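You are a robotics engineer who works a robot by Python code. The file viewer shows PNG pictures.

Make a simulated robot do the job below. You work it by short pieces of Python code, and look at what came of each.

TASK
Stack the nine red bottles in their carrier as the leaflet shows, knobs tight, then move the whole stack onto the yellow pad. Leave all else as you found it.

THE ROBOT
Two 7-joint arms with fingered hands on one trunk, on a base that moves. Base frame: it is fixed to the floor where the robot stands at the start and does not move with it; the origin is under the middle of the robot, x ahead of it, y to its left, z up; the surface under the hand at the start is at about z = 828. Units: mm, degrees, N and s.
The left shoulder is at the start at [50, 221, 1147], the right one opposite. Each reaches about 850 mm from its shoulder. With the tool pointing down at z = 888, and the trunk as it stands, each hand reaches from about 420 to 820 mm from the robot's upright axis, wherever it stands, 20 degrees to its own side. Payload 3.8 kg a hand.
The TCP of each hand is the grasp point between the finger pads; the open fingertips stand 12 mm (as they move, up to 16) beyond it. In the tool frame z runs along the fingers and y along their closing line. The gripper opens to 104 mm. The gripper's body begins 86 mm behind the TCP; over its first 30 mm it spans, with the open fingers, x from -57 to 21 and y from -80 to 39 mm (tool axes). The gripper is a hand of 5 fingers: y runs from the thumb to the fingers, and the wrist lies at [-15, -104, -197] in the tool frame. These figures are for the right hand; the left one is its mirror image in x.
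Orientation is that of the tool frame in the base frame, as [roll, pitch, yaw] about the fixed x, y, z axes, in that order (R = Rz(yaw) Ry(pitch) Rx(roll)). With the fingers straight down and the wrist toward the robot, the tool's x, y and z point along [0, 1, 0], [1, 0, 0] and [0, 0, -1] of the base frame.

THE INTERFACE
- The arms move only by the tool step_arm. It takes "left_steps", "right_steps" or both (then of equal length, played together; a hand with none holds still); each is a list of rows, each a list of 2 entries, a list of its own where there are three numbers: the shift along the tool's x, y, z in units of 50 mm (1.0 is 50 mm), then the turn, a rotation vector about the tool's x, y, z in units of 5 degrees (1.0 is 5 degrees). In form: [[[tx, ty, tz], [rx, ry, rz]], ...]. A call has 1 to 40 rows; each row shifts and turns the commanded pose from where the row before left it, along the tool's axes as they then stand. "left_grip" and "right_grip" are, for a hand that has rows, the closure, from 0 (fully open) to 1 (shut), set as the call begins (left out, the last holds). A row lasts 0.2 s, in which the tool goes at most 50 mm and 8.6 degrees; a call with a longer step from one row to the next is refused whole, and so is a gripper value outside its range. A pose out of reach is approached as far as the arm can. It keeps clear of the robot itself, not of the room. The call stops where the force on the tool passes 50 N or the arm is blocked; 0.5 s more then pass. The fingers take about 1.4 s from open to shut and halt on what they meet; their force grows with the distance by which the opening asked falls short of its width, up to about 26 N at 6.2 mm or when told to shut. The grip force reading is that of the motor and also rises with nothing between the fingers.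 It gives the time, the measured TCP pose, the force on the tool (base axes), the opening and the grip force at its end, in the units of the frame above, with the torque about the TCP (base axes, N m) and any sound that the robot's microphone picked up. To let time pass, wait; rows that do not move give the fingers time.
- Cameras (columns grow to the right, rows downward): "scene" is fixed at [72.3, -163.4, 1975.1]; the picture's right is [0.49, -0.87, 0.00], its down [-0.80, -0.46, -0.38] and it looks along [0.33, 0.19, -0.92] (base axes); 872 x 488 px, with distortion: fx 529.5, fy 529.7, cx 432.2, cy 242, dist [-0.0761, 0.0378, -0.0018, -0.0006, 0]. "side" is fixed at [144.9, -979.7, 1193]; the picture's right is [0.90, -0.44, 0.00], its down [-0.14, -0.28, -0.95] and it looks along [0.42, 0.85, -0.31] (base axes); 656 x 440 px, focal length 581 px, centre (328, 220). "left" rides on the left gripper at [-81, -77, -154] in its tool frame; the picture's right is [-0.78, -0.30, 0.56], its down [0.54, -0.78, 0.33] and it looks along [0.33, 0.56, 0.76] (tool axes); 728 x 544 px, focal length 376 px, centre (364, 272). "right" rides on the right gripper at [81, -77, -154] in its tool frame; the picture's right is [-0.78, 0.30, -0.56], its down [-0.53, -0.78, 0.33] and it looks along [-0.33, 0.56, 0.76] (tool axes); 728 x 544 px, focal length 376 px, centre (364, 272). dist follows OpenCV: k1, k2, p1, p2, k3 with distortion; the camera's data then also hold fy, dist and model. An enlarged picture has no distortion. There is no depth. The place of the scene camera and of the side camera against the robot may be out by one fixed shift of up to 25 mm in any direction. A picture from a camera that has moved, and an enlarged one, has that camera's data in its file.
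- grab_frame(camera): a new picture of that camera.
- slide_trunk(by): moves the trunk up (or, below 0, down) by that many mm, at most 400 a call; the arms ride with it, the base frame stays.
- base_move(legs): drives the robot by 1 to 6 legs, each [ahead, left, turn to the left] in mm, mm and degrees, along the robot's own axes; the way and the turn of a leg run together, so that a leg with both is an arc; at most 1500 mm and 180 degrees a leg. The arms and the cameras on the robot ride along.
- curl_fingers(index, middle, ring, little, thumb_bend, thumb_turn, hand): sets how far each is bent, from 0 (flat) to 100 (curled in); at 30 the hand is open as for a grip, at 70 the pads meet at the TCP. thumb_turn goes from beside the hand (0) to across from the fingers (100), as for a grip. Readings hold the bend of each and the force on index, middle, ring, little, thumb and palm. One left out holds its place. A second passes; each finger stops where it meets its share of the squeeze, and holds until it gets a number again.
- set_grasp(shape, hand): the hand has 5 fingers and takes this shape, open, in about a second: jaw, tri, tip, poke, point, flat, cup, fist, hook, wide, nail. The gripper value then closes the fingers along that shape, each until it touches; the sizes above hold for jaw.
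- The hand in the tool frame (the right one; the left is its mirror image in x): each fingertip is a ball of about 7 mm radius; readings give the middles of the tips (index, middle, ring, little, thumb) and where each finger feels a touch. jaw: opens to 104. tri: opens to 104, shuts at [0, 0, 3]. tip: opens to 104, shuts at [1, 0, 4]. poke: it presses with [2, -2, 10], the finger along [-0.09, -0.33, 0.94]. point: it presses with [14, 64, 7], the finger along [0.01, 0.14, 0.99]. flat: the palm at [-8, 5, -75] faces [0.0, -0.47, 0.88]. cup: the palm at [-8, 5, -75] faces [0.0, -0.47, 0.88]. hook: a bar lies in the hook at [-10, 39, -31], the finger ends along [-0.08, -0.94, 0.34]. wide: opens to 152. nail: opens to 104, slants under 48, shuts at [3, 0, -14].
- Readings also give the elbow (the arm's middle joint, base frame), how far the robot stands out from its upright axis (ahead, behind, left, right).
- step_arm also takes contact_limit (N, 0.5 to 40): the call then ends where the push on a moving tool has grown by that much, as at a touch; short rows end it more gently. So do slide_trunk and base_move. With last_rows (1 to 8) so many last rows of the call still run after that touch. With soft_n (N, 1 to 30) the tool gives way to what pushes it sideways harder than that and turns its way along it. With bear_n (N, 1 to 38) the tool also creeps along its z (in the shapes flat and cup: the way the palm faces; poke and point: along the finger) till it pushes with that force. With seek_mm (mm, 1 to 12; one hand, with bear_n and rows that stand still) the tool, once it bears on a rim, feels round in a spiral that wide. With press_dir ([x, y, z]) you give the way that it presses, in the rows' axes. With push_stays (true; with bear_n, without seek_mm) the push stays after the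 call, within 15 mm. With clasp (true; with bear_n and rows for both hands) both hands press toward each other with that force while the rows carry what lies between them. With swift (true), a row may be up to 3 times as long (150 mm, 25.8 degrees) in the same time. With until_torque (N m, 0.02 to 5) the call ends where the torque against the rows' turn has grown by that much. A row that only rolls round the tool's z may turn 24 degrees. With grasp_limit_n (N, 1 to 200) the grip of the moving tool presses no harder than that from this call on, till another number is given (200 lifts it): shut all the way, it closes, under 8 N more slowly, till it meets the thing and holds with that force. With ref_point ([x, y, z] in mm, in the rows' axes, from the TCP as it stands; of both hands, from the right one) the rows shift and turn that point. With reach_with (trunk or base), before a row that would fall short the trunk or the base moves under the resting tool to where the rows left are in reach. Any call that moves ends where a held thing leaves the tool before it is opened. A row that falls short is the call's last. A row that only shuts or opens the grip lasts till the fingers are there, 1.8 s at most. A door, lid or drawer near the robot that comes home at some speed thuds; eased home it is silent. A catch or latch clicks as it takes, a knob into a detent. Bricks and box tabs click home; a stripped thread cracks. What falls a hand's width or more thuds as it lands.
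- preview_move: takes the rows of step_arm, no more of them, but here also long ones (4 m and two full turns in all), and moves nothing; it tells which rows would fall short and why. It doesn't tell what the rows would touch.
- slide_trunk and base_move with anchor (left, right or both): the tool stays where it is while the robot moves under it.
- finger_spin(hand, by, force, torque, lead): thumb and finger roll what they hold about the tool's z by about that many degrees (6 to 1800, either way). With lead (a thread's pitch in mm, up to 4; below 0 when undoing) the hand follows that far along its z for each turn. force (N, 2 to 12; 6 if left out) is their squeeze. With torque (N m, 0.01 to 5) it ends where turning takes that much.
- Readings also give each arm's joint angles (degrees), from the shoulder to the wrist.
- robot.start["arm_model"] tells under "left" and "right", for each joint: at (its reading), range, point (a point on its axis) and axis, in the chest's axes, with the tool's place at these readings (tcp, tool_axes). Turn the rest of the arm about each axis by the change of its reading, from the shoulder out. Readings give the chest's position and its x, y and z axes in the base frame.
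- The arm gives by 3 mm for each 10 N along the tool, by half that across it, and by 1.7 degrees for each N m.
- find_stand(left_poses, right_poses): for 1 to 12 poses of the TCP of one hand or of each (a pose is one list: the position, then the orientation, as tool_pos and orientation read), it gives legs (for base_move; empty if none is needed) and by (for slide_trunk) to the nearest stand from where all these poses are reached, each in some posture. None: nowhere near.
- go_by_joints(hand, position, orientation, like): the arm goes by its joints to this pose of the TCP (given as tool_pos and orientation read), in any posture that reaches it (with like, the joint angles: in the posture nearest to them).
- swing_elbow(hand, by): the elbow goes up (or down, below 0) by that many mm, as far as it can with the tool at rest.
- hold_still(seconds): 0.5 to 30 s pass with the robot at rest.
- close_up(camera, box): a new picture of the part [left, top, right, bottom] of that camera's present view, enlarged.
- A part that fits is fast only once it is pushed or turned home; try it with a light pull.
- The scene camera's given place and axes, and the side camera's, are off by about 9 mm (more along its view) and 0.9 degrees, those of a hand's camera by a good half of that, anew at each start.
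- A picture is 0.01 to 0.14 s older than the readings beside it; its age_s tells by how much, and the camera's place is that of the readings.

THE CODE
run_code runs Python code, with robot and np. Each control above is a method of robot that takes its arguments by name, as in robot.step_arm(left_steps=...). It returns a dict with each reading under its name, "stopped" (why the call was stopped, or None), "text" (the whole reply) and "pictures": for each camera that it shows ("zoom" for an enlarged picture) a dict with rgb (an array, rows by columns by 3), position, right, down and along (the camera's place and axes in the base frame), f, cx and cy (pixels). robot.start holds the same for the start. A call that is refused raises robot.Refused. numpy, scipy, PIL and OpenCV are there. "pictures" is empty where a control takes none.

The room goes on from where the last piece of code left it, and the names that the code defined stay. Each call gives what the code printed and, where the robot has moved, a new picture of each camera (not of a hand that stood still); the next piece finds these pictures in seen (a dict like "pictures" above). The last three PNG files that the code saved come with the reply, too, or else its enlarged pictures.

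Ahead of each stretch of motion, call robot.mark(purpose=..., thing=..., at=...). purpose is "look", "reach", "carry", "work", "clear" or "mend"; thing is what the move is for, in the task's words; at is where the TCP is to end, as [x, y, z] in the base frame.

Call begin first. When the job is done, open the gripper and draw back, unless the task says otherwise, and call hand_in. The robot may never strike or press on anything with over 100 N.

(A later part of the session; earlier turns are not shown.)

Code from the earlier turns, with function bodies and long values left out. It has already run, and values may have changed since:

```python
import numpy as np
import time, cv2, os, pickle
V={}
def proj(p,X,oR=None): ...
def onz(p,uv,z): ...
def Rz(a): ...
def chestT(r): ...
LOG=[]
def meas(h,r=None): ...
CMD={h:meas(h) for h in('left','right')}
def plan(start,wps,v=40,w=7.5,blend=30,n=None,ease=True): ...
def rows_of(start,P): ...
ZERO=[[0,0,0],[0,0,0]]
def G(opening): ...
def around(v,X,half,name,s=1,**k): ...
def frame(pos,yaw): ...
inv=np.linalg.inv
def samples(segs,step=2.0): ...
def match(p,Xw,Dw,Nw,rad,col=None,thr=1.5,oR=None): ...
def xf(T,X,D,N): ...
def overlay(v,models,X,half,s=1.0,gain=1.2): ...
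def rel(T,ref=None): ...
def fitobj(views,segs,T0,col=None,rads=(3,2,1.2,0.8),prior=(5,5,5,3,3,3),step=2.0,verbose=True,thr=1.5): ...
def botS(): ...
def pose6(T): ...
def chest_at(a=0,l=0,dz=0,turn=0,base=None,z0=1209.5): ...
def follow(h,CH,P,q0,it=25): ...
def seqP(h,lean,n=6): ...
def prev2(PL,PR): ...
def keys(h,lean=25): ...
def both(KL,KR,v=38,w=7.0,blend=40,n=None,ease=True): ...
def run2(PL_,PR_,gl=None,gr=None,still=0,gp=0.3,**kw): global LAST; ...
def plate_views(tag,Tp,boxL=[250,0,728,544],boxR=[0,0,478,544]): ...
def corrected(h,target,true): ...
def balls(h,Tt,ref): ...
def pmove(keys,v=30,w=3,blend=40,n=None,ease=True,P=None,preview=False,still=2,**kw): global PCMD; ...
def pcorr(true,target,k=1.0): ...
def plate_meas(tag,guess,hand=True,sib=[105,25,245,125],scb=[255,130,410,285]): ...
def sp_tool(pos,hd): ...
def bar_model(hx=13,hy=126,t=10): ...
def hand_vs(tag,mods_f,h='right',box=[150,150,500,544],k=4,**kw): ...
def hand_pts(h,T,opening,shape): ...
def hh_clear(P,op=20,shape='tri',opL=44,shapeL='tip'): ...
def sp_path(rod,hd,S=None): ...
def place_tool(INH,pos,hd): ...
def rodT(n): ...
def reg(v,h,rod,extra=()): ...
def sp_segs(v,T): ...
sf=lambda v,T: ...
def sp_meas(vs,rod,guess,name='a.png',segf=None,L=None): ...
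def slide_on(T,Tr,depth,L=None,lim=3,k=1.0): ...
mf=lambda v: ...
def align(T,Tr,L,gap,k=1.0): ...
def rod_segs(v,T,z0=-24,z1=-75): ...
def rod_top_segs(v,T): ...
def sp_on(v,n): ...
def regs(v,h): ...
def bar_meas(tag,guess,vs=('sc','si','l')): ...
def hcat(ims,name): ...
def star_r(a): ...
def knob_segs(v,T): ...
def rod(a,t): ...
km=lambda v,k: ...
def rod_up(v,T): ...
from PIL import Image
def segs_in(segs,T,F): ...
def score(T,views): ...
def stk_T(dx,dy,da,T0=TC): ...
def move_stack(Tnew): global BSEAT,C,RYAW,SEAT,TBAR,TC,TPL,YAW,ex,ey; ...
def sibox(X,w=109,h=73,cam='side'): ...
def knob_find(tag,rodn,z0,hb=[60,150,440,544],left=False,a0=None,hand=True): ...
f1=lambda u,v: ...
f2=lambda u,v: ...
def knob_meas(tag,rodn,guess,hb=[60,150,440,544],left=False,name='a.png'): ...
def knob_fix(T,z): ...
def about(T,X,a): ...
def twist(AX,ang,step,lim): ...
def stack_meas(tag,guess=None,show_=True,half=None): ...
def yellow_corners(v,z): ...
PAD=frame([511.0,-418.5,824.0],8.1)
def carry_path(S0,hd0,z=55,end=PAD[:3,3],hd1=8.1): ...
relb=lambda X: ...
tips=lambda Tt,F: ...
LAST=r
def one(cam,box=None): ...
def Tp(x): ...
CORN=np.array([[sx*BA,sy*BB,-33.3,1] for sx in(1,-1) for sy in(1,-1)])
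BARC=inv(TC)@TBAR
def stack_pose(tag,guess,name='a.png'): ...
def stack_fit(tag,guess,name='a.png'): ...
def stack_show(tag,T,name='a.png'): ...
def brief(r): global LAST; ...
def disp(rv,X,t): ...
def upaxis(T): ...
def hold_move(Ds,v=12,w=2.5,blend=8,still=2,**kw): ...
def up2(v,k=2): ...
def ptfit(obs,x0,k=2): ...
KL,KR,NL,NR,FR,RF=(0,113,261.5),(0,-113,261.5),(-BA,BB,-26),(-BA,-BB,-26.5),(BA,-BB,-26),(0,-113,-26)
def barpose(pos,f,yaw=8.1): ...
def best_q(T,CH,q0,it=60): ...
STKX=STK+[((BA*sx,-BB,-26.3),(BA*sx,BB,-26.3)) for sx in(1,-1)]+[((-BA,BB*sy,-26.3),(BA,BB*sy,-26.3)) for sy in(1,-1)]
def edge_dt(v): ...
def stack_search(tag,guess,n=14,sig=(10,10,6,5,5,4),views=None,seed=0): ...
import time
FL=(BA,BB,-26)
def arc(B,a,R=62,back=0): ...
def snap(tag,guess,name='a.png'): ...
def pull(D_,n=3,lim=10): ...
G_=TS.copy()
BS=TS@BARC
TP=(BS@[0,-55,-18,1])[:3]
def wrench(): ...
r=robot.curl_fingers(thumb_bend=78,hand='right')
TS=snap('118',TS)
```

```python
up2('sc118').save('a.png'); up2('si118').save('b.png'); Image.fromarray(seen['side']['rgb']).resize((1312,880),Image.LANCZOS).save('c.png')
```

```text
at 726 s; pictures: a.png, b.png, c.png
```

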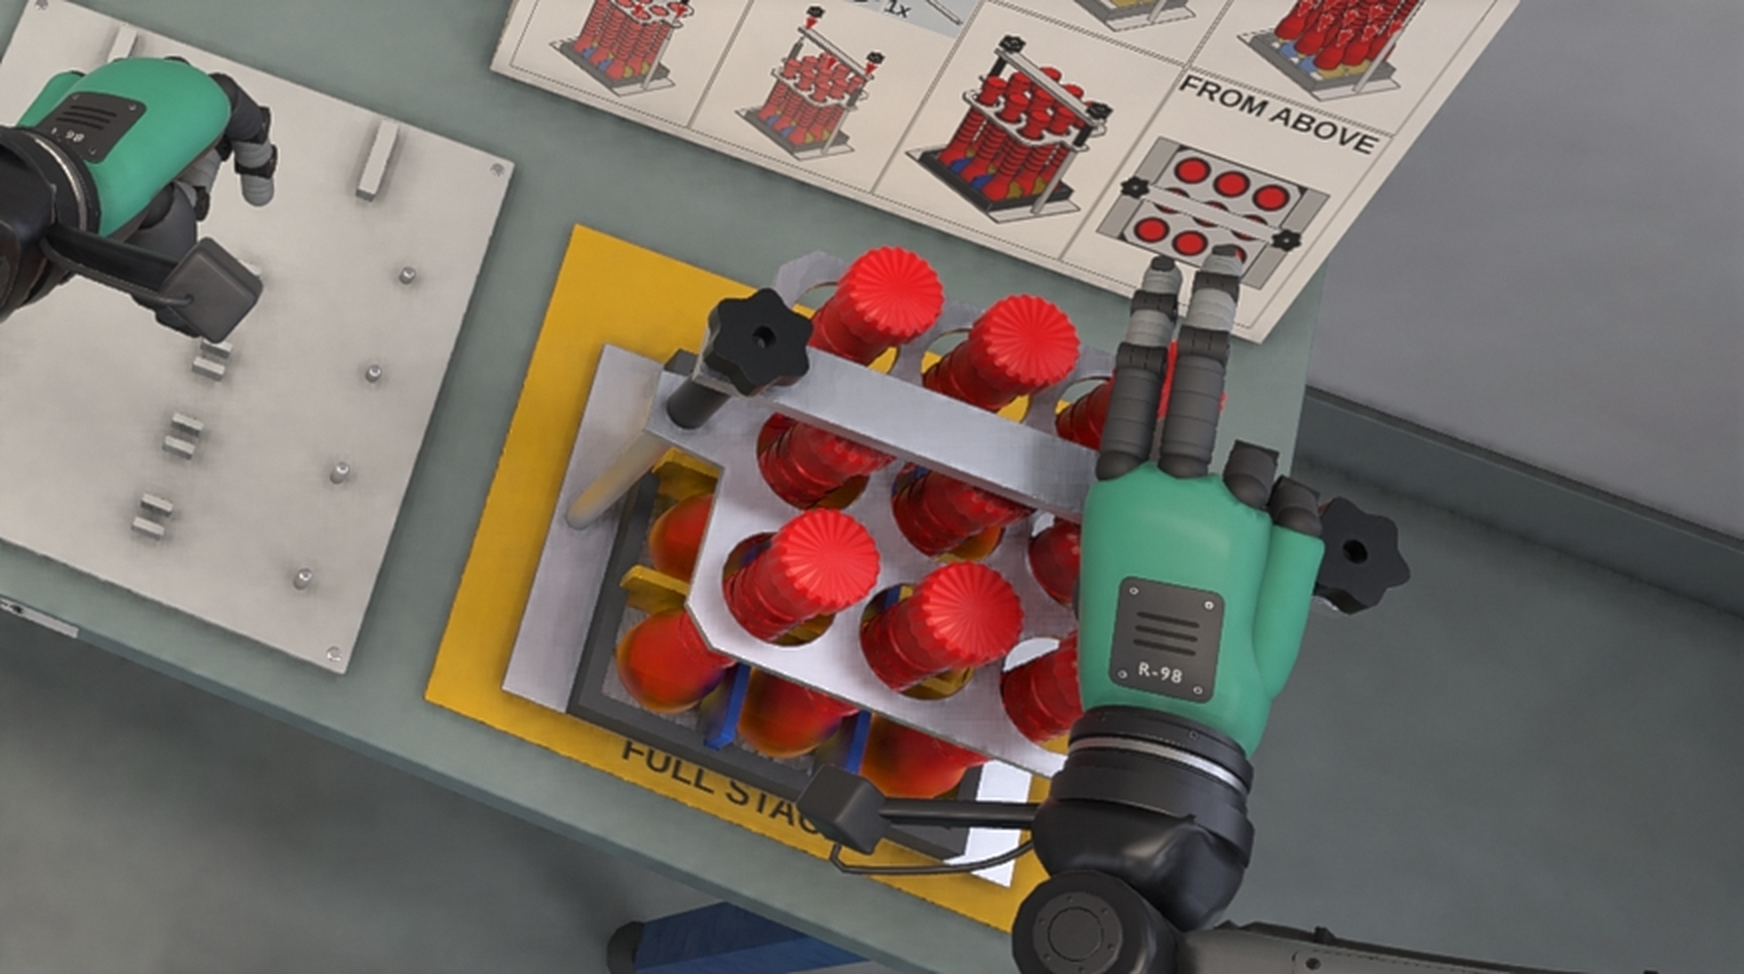

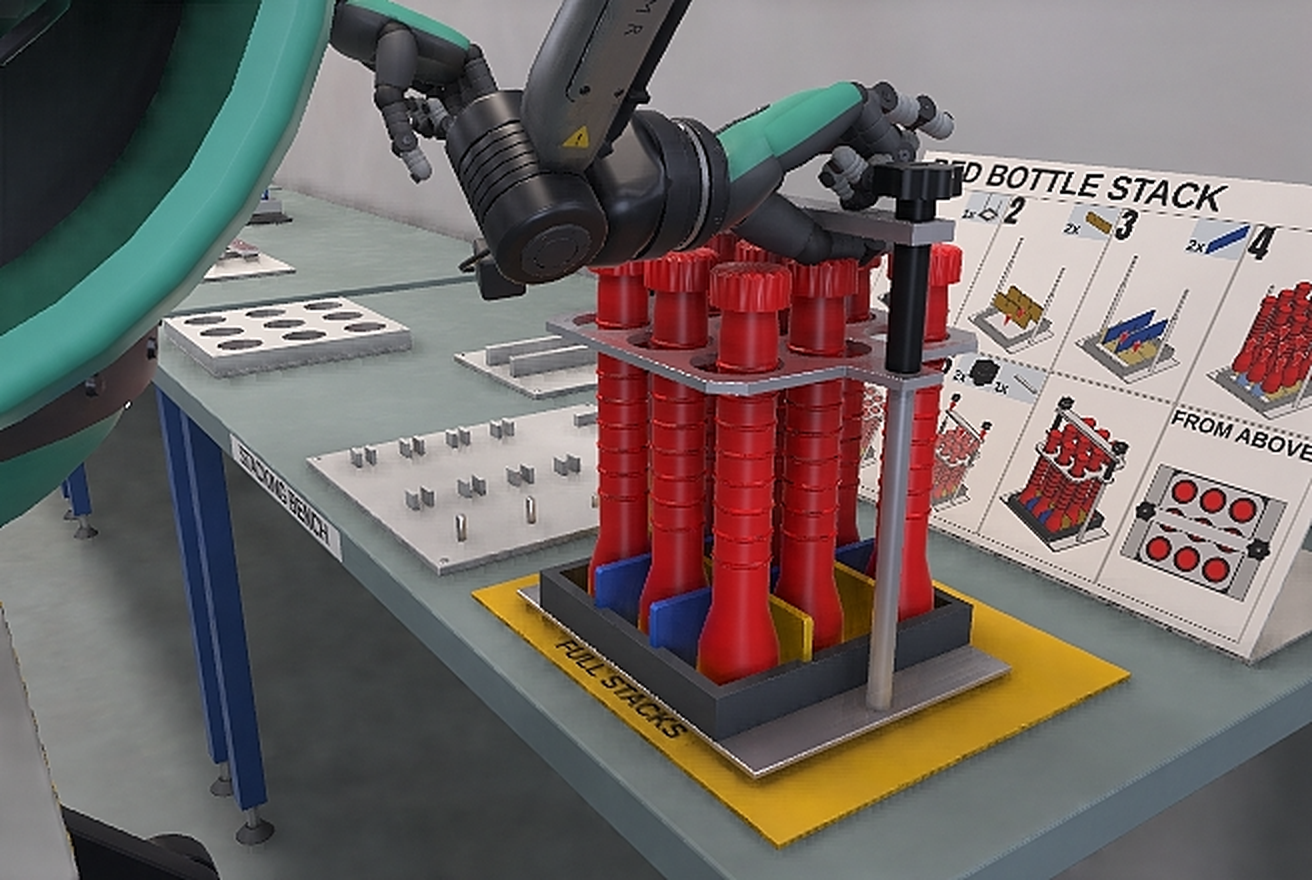

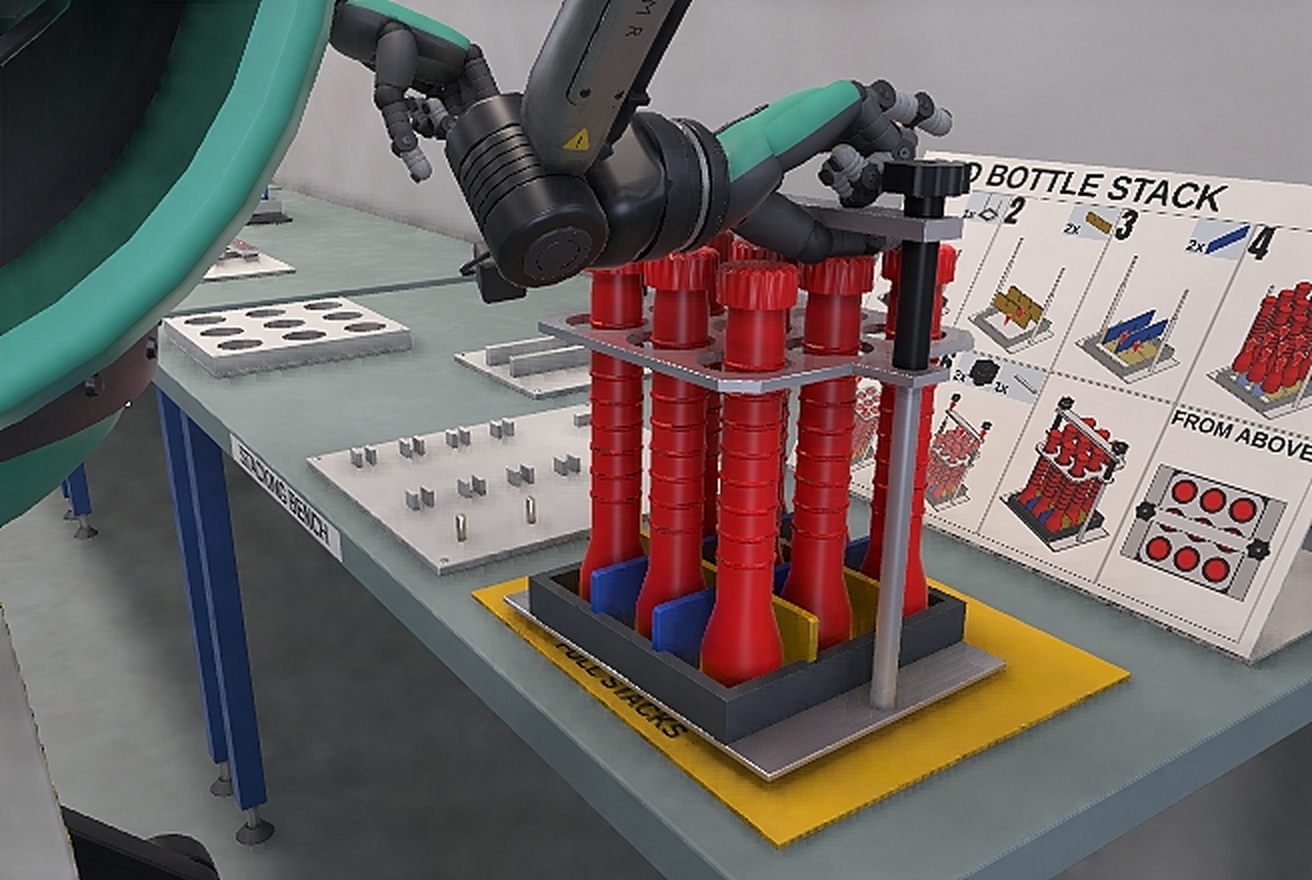

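```python
def fit_score(vs,T):
    sc=0
    for v in vs:
        p=V[v]; Xw,Dw,Nw=xf(T,*SMP3); ok,m,nn=match(p,Xw,Dw,Nw,3.0,None,2.5); sc+=np.exp(-(((proj(p,Xw)-m)*nn).sum(1)[ok]/1.2)**2).sum()
    return sc
SMP3=samples(STKX,4.0)
def flat(T):
    F=frame(T[:3,3],np.degrees(np.arctan2(T[1,0],T[0,0]))); F[2,3]=857.3; return F
def quick_fit(vs,guess,yaws=np.arange(-6,15,2.0),dxs=(-12,-8,-4,0,4),dys=(-5,0,5)):
    g=flat(guess); piv=(g@[0,-57,0,1])[:3]; C_=[]
    for a in yaws:
        for dx in dxs:
            for dy in dys:
                T=disp([0,0,a],piv,g[:3,:3]@[dx,dy,0])@g; C_.append((fit_score(vs,T),a,dx,dy,T))
    C_.sort(key=lambda c:-c[0]); best=None
    for c in C_[:5]:
        T=fitobj(vs,STKX,c[4],rads=(4,3,2),prior=(6,6,3,2,2,3),step=4.0,verbose=False); s=fit_score(vs,T)
        if best is None or s>best[0]: best=(s,T)
    T=fitobj(vs,STKX,best[1],rads=(2,1.2),prior=(4,4,3,2,2,2),step=3.0); print('score %.0f'%fit_score(vs,T),'vs pad',rel(T,PAD)-[0,0,33.3,0,0,0]); return T
t0=time.time(); TSa=quick_fit(['sc118','si118'],TS); print(time.time()-t0)
stack_show('118',TSa)
V['si119']=dict(V['si118']); V['si119']['rgb']=seen['side']['rgb']
TSb=quick_fit(['si119'],TSa)
overlay('si119',[(STKX,TSb)],TSb[:3,3]+[0,0,110],(220,200),s=2).save('b.png')
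print('score of the good fit at 116: %.0f'%fit_score(['sc116','si116'],fitobj(['sc116','si116'],STKX,frame([509.27,-420.8,857.43],8.9),rads=(2,1.2),verbose=False)))
K2=(TSb@[0,113,261.5,1])[:3]; yw=np.degrees(np.arctan2(TSb[1,0],TSb[0,0])); print(K2,yw,CMD['left'],meas('left')[:3,3])
```

```text
fit ['sc118 n=1597 med=0.53', 'si118 n=1855 med=0.69'] d [0.01 0.08 0.05 0.02 0.01 0.02]
score 1789 vs pad [-21.38   4.03   1.37   0.2    0.69   0.32]
11.179997682571411
stack [ 489.27 -417.52  858.67] up [ 0.01 -0.    1.  ] tilt 0.7 yaw 8.4 corners z [824.66 823.81 826.95 826.09]
bar centre [ 492.09 -417.77 1095.19] in tool [ 49.68  15.6  -65.33] tool z in bar [ 0.77 -0.3  -0.56]
tips in bar [[ 85.29 -28.67  24.85]
 [ 92.06 -46.76  34.55]
 [ 42.34 -63.4  -19.75]]
  fit ['si119 n=1849 med=0.55'] d [-0.29 -0.17 -0.06 -0.06  0.1   0.3 ]
score 953 vs pad [-20.58   5.23   0.73   0.01   0.56  -0.15]
score of the good fit at 116: 1760
[ 476.78 -303.98 1119.53] 7.954642478075953 [[  -0.12    0.99    0.07  421.57]
 [   0.9     0.14   -0.42 -106.93]
 [  -0.42    0.02   -0.91 1089.51]
 [   0.      0.      0.      1.  ]] [ 418.6 -109.2 1090. ]
at 726 s; pictures: a.png, b.png
```

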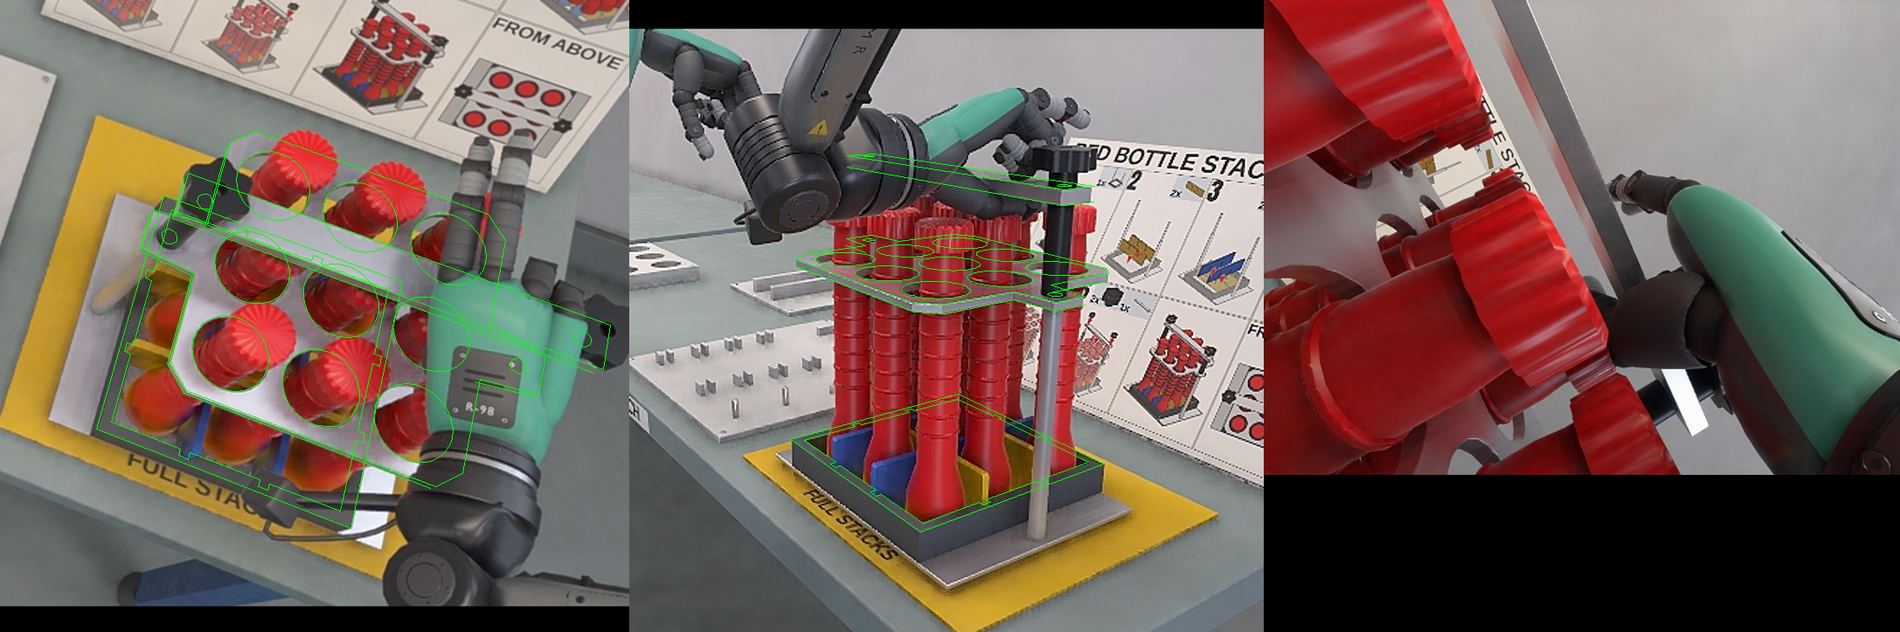

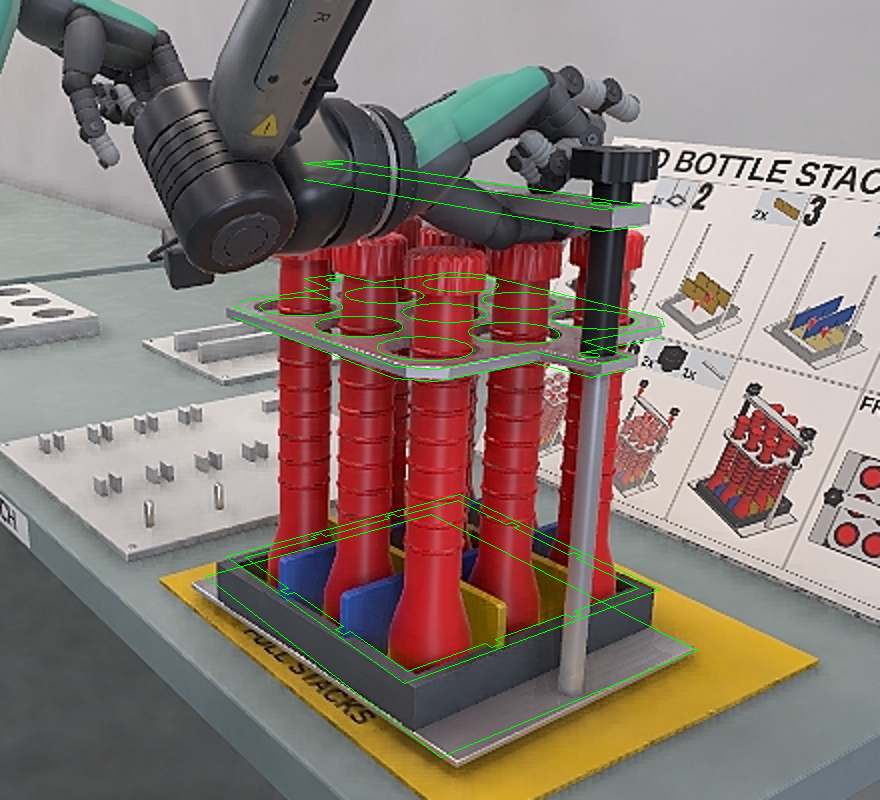

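```python
def knob_blob(v,guess,rad=45):
    p=V[v]; c=np.array(proj(p,guess)); sc=p['f']/np.linalg.norm(guess-p['position']); im=p['rgb'].astype(int)
    m=((im.max(2)<62)&(im.max(2)-im.min(2)<18)).astype(np.uint8); yy,xx=np.mgrid[:m.shape[0],:m.shape[1]]; m&=(np.hypot(xx-c[0],yy-c[1])<rad*sc)
    m=cv2.morphologyEx(m,cv2.MORPH_CLOSE,np.ones((3,3),np.uint8)); dtf=cv2.distanceTransform(m,cv2.DIST_L2,5); dtf=cv2.GaussianBlur(dtf,(0,0),1.5)
    i=np.unravel_index(dtf.argmax(),dtf.shape); X=onz(p,(i[1],i[0]),1116); print('knob blob',X,'radius %.1f'%(dtf.max()/sc)); return X,dtf.max()/sc
print(knob_blob('sc118',K2),(TSa@[0,113,258,1])[:3])
def left_at(X,dh=-16):
    T=np.eye(4); T[:3,:3]=Rz(dh)@LR0; T[:3,3]=np.r_[X[:2],1112.0]-T[:3,:3]@[0,-0.8,3.5]; return T
LR0=CMD['left'][:3,:3].copy(); CMD['left'][:3,3]=0.5*(CMD['left'][:3,3]+meas('left')[:3,3])
def left_path(X):
    T=left_at(X); a=T.copy(); a[:3,3]+=Rz(8)@[0,75,3]
    return plan(CMD['left'],[a,T],v=38,w=6,blend=30)
PL=left_path(K2+[-8,0,0]); print(len(PL))
o=follow('left',chestT(LAST),PL,LAST['left_joint angles']); print('err %.1f margin %.0f'%(max(a[1] for a in o),min(a[2] for a in o)),o[-1][0].round())
A=hand_pts('left',PL[-1],85,'tip')
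for dy in(0,25,50):
    B=hand_pts('right',frame(Rz(8)@[0,dy,0],0)@meas('right'),60,'tri'); print(dy,(np.linalg.norm(A[:,None,:3]-B[None,:,:3],axis=2)-A[:,None,3]-B[None,:,3]).min().round())
BSa=TSa@BARC; print('right camera in bar frame',(inv(BSa)@meas('right')@[88,-84,-165,1])[:3])
for dy in(0,25,50): a=best_q(frame(Rz(8)@[0,dy,0],0)@meas('right'),chestT(LAST),LAST['right_joint angles']); print(a[0].round(),'%.1f %.0f'%a[1:])
```

```text
knob blob [ 474.81 -306.67 1116.  ] radius 17.2
(array([ 474.81, -306.67, 1116.  ]), np.float64(17.224181040083067)) [ 475.92 -306.17 1117.04]
7
err 0.0 margin 25 [-17. 107.  29. 119. 116. -44.  25.]
0 109.0
25 85.0
50 60.0
right camera in bar frame [-140.71   26.06  -34.07]
[ 133.   -2. -134.  121. -151.   90.  -65.] 0.1 13
[ 131.   -5. -131.  117. -149.   91.  -68.] 0.1 15
[ 128.   -7. -128.  113. -149.   92.  -71.] 0.1 15
at 726 s; pictures: none, as the robot has not moved
```

```python
V['sc120']=one('scene',[440,215,830,433])
X,rr=knob_blob('sc120',K2+[-8,0,0])
if 14<rr<21 and np.linalg.norm(X[:2]-K2[:2])<40:
    PL=left_path(X+Rz(8)@[-3,0,0]); S0=CMD['left'].copy()
    robot.mark(purpose='mend',thing='the stack, held by its left knob',at=PL[-1][:3,3].round(1).tolist())
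    r=robot.step_arm(left_steps=rows_of(S0,PL),left_grip=G(85),grasp_limit_n=200); CMD['left']=PL[-1].copy()
    print(r['stopped'],r['left_tool_pos'],r['left_ft_force'],r['left_finger forces'])
    if not r['stopped']:
        r=robot.step_arm(left_steps=[ZERO]*3,left_grip=G(27))
        print(r['stopped'],r['left_tool_pos'],'F',r.get('left_mean force'),'M',r['left_torque'],r['left_finger forces'],r['left_finger_gap'],r['left_fingertips'],r.get('left_touch'))
    brief(r); wrench()
V['si121']=one('side'); V['sc121']=one('scene',[440,215,830,433]); V['z121']=one('side',[385,70,494,143])
up2('sc121').save('a.png'); up2('z121').save('b.png')
```

```text
knob blob [ 460.82 -309.93 1116.  ] radius 17.1
None [455.8, -310.4, 1114.4] [-1.1, 0.0, -0.5] [0.1, 0.0, 0.1, 0.0, 0.0, 0.0]
None [455.7, -309.8, 1119.2] F [-0.18, 1.65, 3.72] M [-0.02, 0.0, 0.01] [0.0, 0.0, 0.1, 0.1, 0.1, 0.1] 27.5 [[-0.3, 17.5, 4.4], [8.4, -0.3, -52.7], [24.8, -7.6, -63.7], [36.8, -6.2, -68.2], [-1.6, -23.8, 2.4]] None
t 734.4 None [541.4, -479.4, 1068.4] [129.6, 28.5, 99.7] F [-4.41, -1.46, 1.07] M [-0.27, -1.0, 0.24] bend [15.0, 15.0, 100.0, 100.0, 80.0, 100.0] ff [0.0, 0.1, 0.0, 0.0, 0.1, 0.0] gf 0.0 q [ 129.    1. -132.  121. -155.   92.  -69.]
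  tips [[9.3, 79.4, -8.0], [-11.3, 83.5, -2.9], [-24.7, -2.6, -65.3], [-37.8, -4.9, -70.1], [0.9, 10.4, -4.9]] touch None
   at the slot, bar axes: F [-4.55 -0.88  1.11] M [-0.41 -0.96  0.17]
at 736 s; pictures: scene, left, side, a.png, b.png
```

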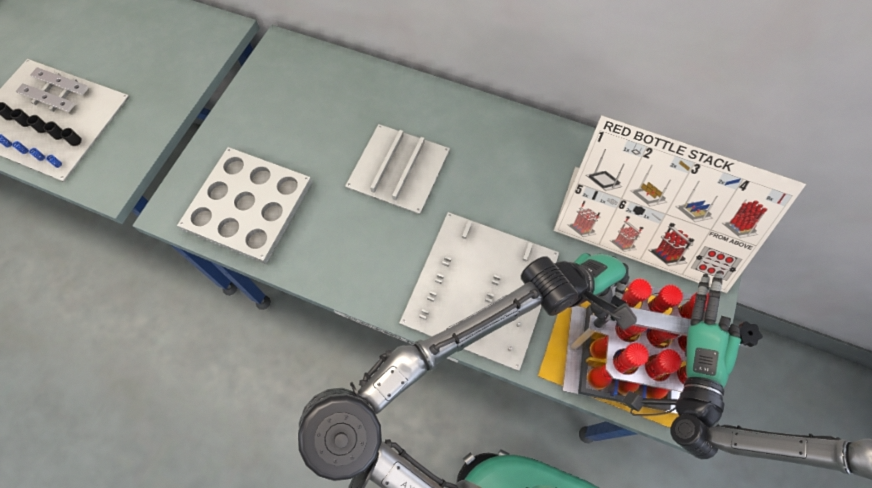

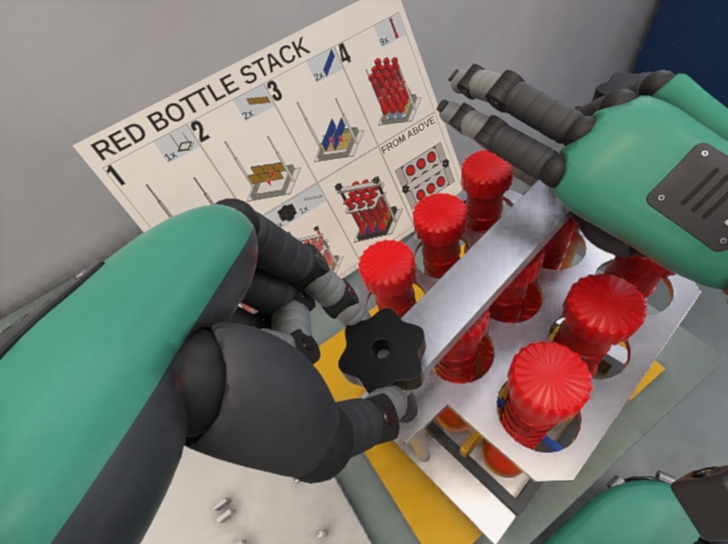

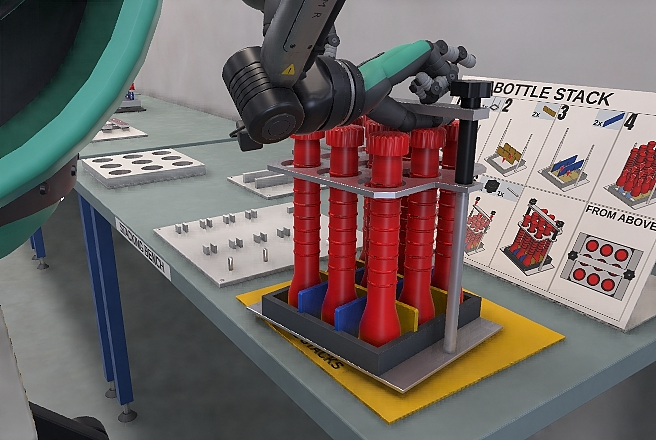

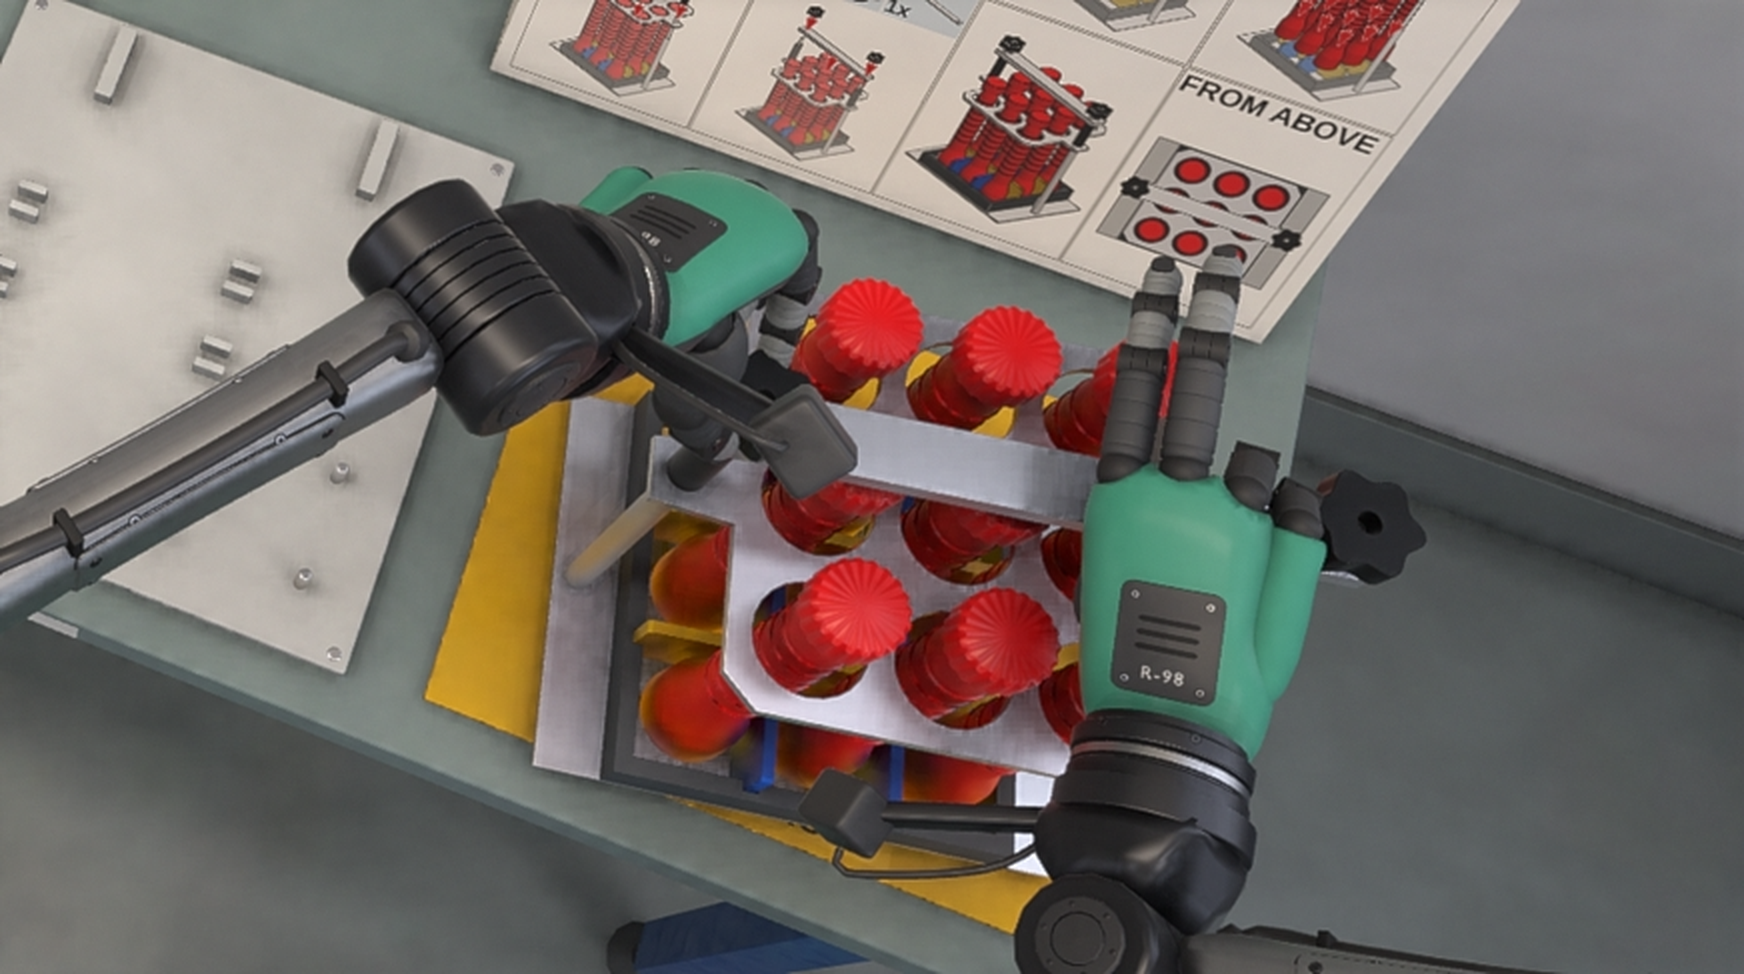

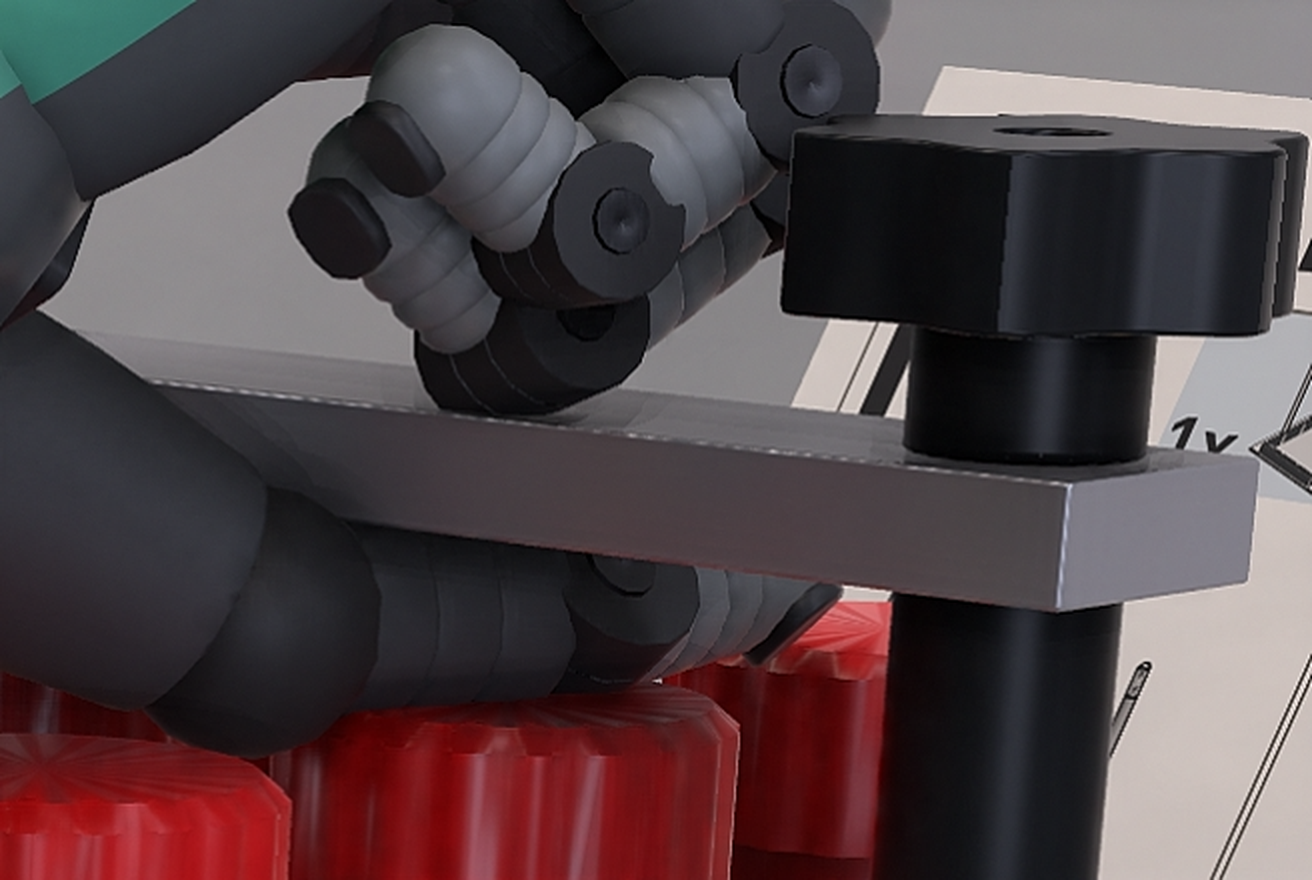

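```python
up2('si121').save('a.png'); Image.fromarray(seen['side']['rgb']).resize((1312,880),Image.LANCZOS).save('b.png'); Image.fromarray(seen['left']['rgb']).crop((250,230,480,460)).resize((920,920),Image.LANCZOS).save('c.png'); SEEN1={k:dict(v) for k,v in seen.items()}
for L in LOG[-14:]:
    print(L.get('clock'),L.get('right_finger forces'),L.get('right_ft_force'),L.get('sound'))
```

```text
555.8 [32.5, 0.0, 0.0, 0.0, 31.8, 0.0] [-2.2, 0.1, 0.0] None
558.3 [41.2, 0.0, 0.0, 0.0, 33.9, 0.1] [4.3, 5.6, 0.2] None
561.0 [0.1, 0.0, 0.1, 0.0, 0.0, 0.1] [-0.8, 0.4, 0.2] None
563.4 [0.0, 0.1, 0.1, 0.0, 0.1, 0.0] [0.0, -0.1, 1.0] None
564.5 [0.1, 0.0, 0.1, 0.1, 0.1, 0.0] [0.4, -0.6, -0.5] None
565.8 [15.7, 0.0, 0.1, 0.0, 16.1, 0.0] [2.0, -2.7, -0.1] None
572.3 [33.8, 0.1, 0.0, 0.1, 31.2, 0.0] [2.7, 1.7, 1.5] None
574.8 [35.5, 0.0, 0.1, 0.0, 34.5, 0.0] [1.4, 1.4, 0.8] None
576.3 [0.1, 0.1, 0.1, 0.0, 0.0, 0.0] [-0.3, 0.8, 0.5] None
577.9 [0.1, 0.1, 0.1, 0.1, 0.0, 0.1] [0.1, -0.2, -0.8] None
578.8 [0.0, 0.0, 0.0, 0.1, 0.0, 0.1] [-0.2, -0.3, 0.5] None
594.9 [0.0, 0.1, 0.0, 0.0, 0.1, 0.0] [0.1, 0.9, 0.1] None
596.4 [0.0, 0.1, 0.0, 0.0, 0.0, 0.0] [0.8, -0.3, 0.1] None
598.3 [0.0, 0.0, 0.0, 0.0, 0.1, 0.0] [1.8, 2.7, -0.9] None
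at 736 s; pictures: a.png, b.png, c.png
```

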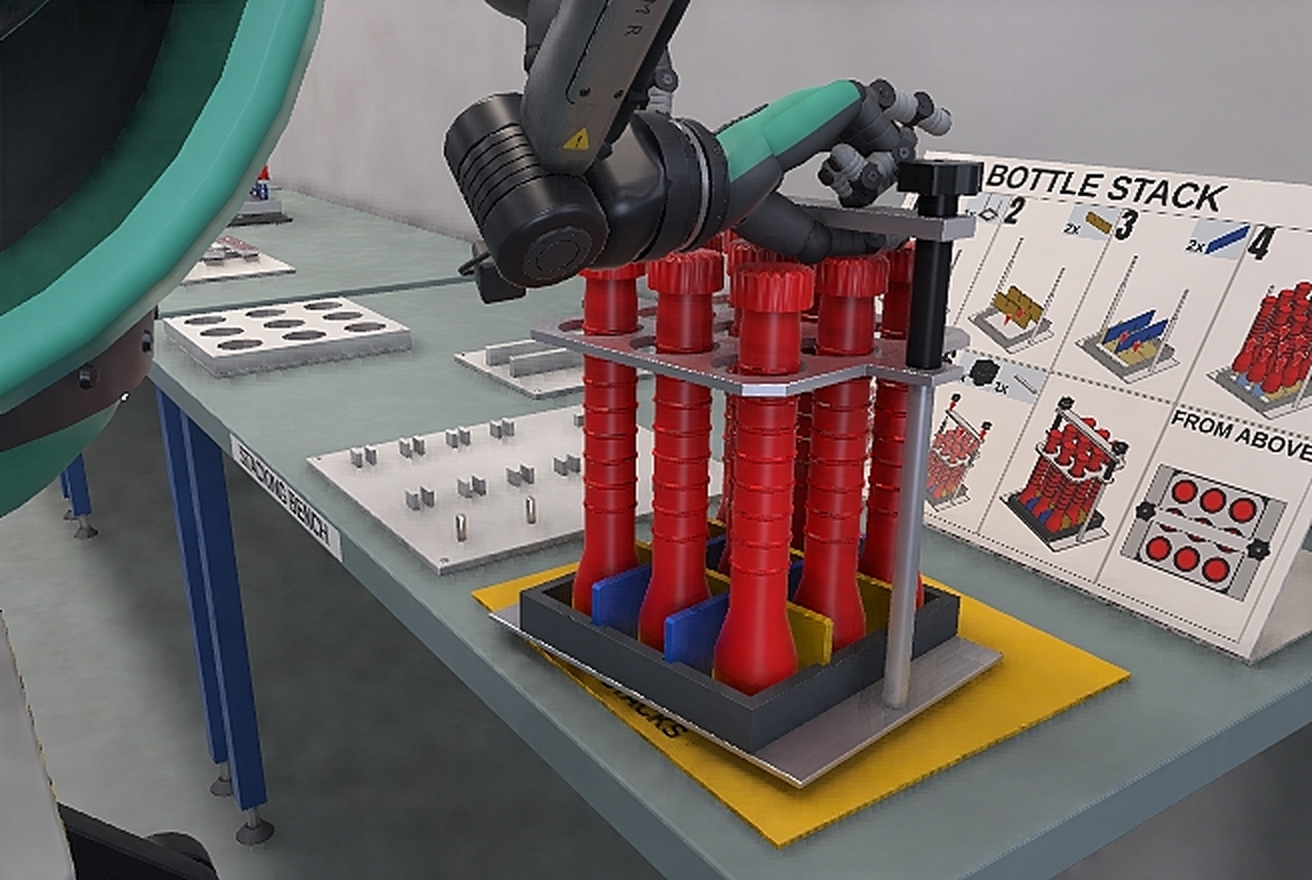

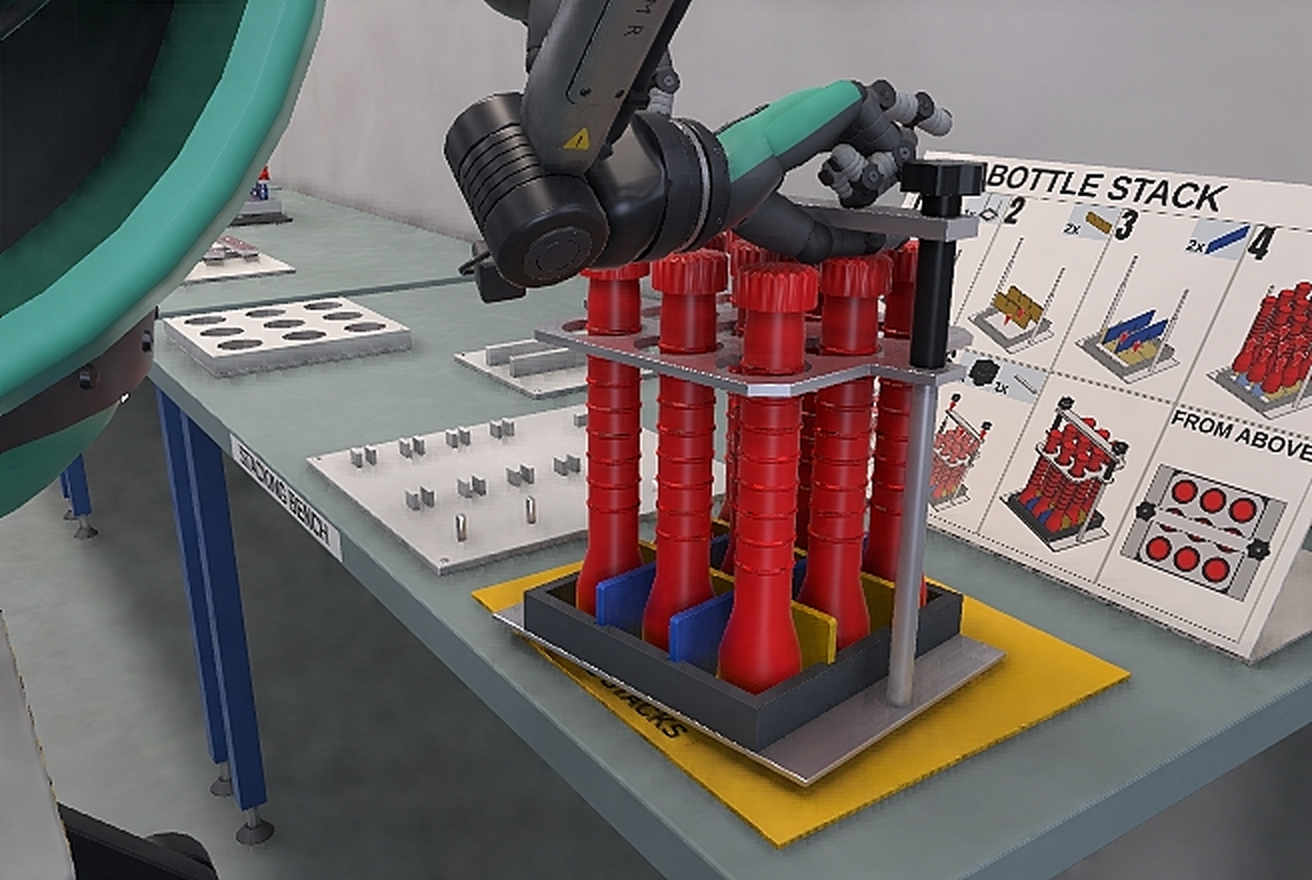

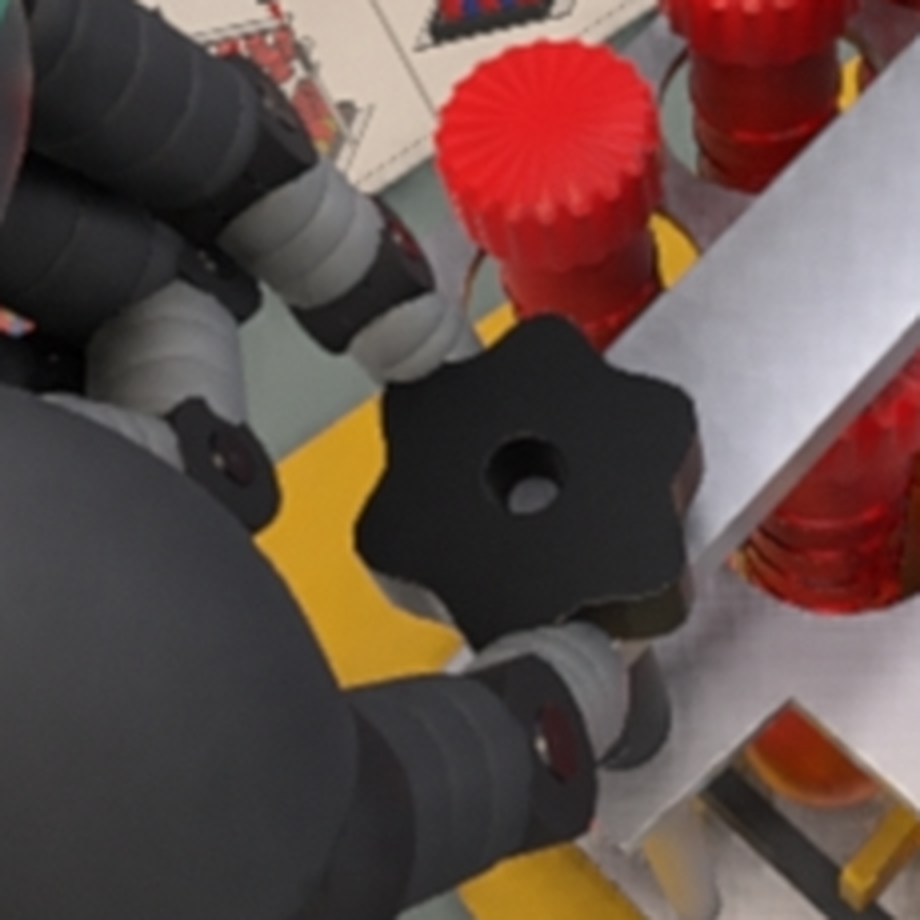

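```python
LF=(0,113,-26)
T=ptfit([('sc121',(533,766),NL),('sc121',(570,397),FL),('sc121',(1370,522),KR),('sc121',(578,577),LF),('si121',(801,785),NR),('si121',(1002,654),FR),('si121',(489,616),NL),('si121',(897,703),RF),('si121',(941,164),KR)],[480,-425,860,0,0,5])
TS=fitobj(['sc121','si121'],STKX,T,rads=(3,2,1.2),prior=(5,5,5,2,2,2)); V['r121']=V['r118']; stack_show('121',TS); print('vs pad',rel(TS,PAD)-[0,0,33.3,0,0,0])
BS=TS@BARC; print('tool in bar',inv(BS)@meas('right')); print('left balls in bar',(np.c_[np.array(LAST['left_fingertips'])[[0,4]],[1,1]]@(inv(BS)@meas('left')).T)[:,:3]); print('corners vs pad',(CORN@(inv(PAD)@TS).T)[:,:3])
print(LAST['chest position'],LAST['trunk travel left (down, up)'])
z=V['z121']
L=[]
for cy in (-57,): 
    for cx in (-58,0,58):
        pts=[proj(z,(BS@[cx+19.5*np.cos(a),cy+19.5*np.sin(a),-26,1])[:3]) for a in np.linspace(0,2*np.pi,25)]; L+=[[tuple(a),tuple(b)] for a,b in zip(pts[:-1],pts[1:])]
around('z121',(BS@[0,-65,-10,1])[:3],(328,220),None,s=2,lines=L,step=0,gain=1.5).save('b.png')
```

```text
ptfit [ 479.56 -425.33  858.58   -0.39    1.53    5.3 ] 1.8337652000566322
  fit ['sc121 n=2083 med=0.63', 'si121 n=2478 med=0.85'] d [ 0.49  0.52  0.86  0.07  0.09 -0.22]
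stack [ 480.05 -424.82  859.44] up [0.03 0.01 1.  ] tilt 1.6 yaw 18.0 corners z [823.88 823.24 829.07 828.43]
bar centre [ 486.24 -423.29 1095.89] in tool [ 46.04  10.27 -66.94] tool z in bar [ 0.73 -0.41 -0.54]
tips in bar [[ 84.22 -37.47  28.24]
 [ 87.84 -56.36  38.1 ]
 [ 39.16 -64.85 -17.16]]
vs pad [-31.53  -1.89   2.14   0.15   1.56   9.9 ]
tool in bar [[  0.14   0.67   0.73  35.65]
 [  0.87   0.27  -0.41 -70.49]
 [ -0.48   0.69  -0.54 -26.58]
 [  0.     0.     0.     1.  ]]
left balls in bar [[ 20.53 107.73  20.1 ]
 [-16.74 125.66  20.7 ]]
corners vs pad [[  40.4   136.01   -0.12]
 [  82.8  -107.13   -0.76]
 [-147.67  103.2     5.07]
 [-105.27 -139.94    4.43]]
[37.9, -563.2, 1211.5] [-281.0, 176.0]
at 736 s; pictures: a.png, b.png
```

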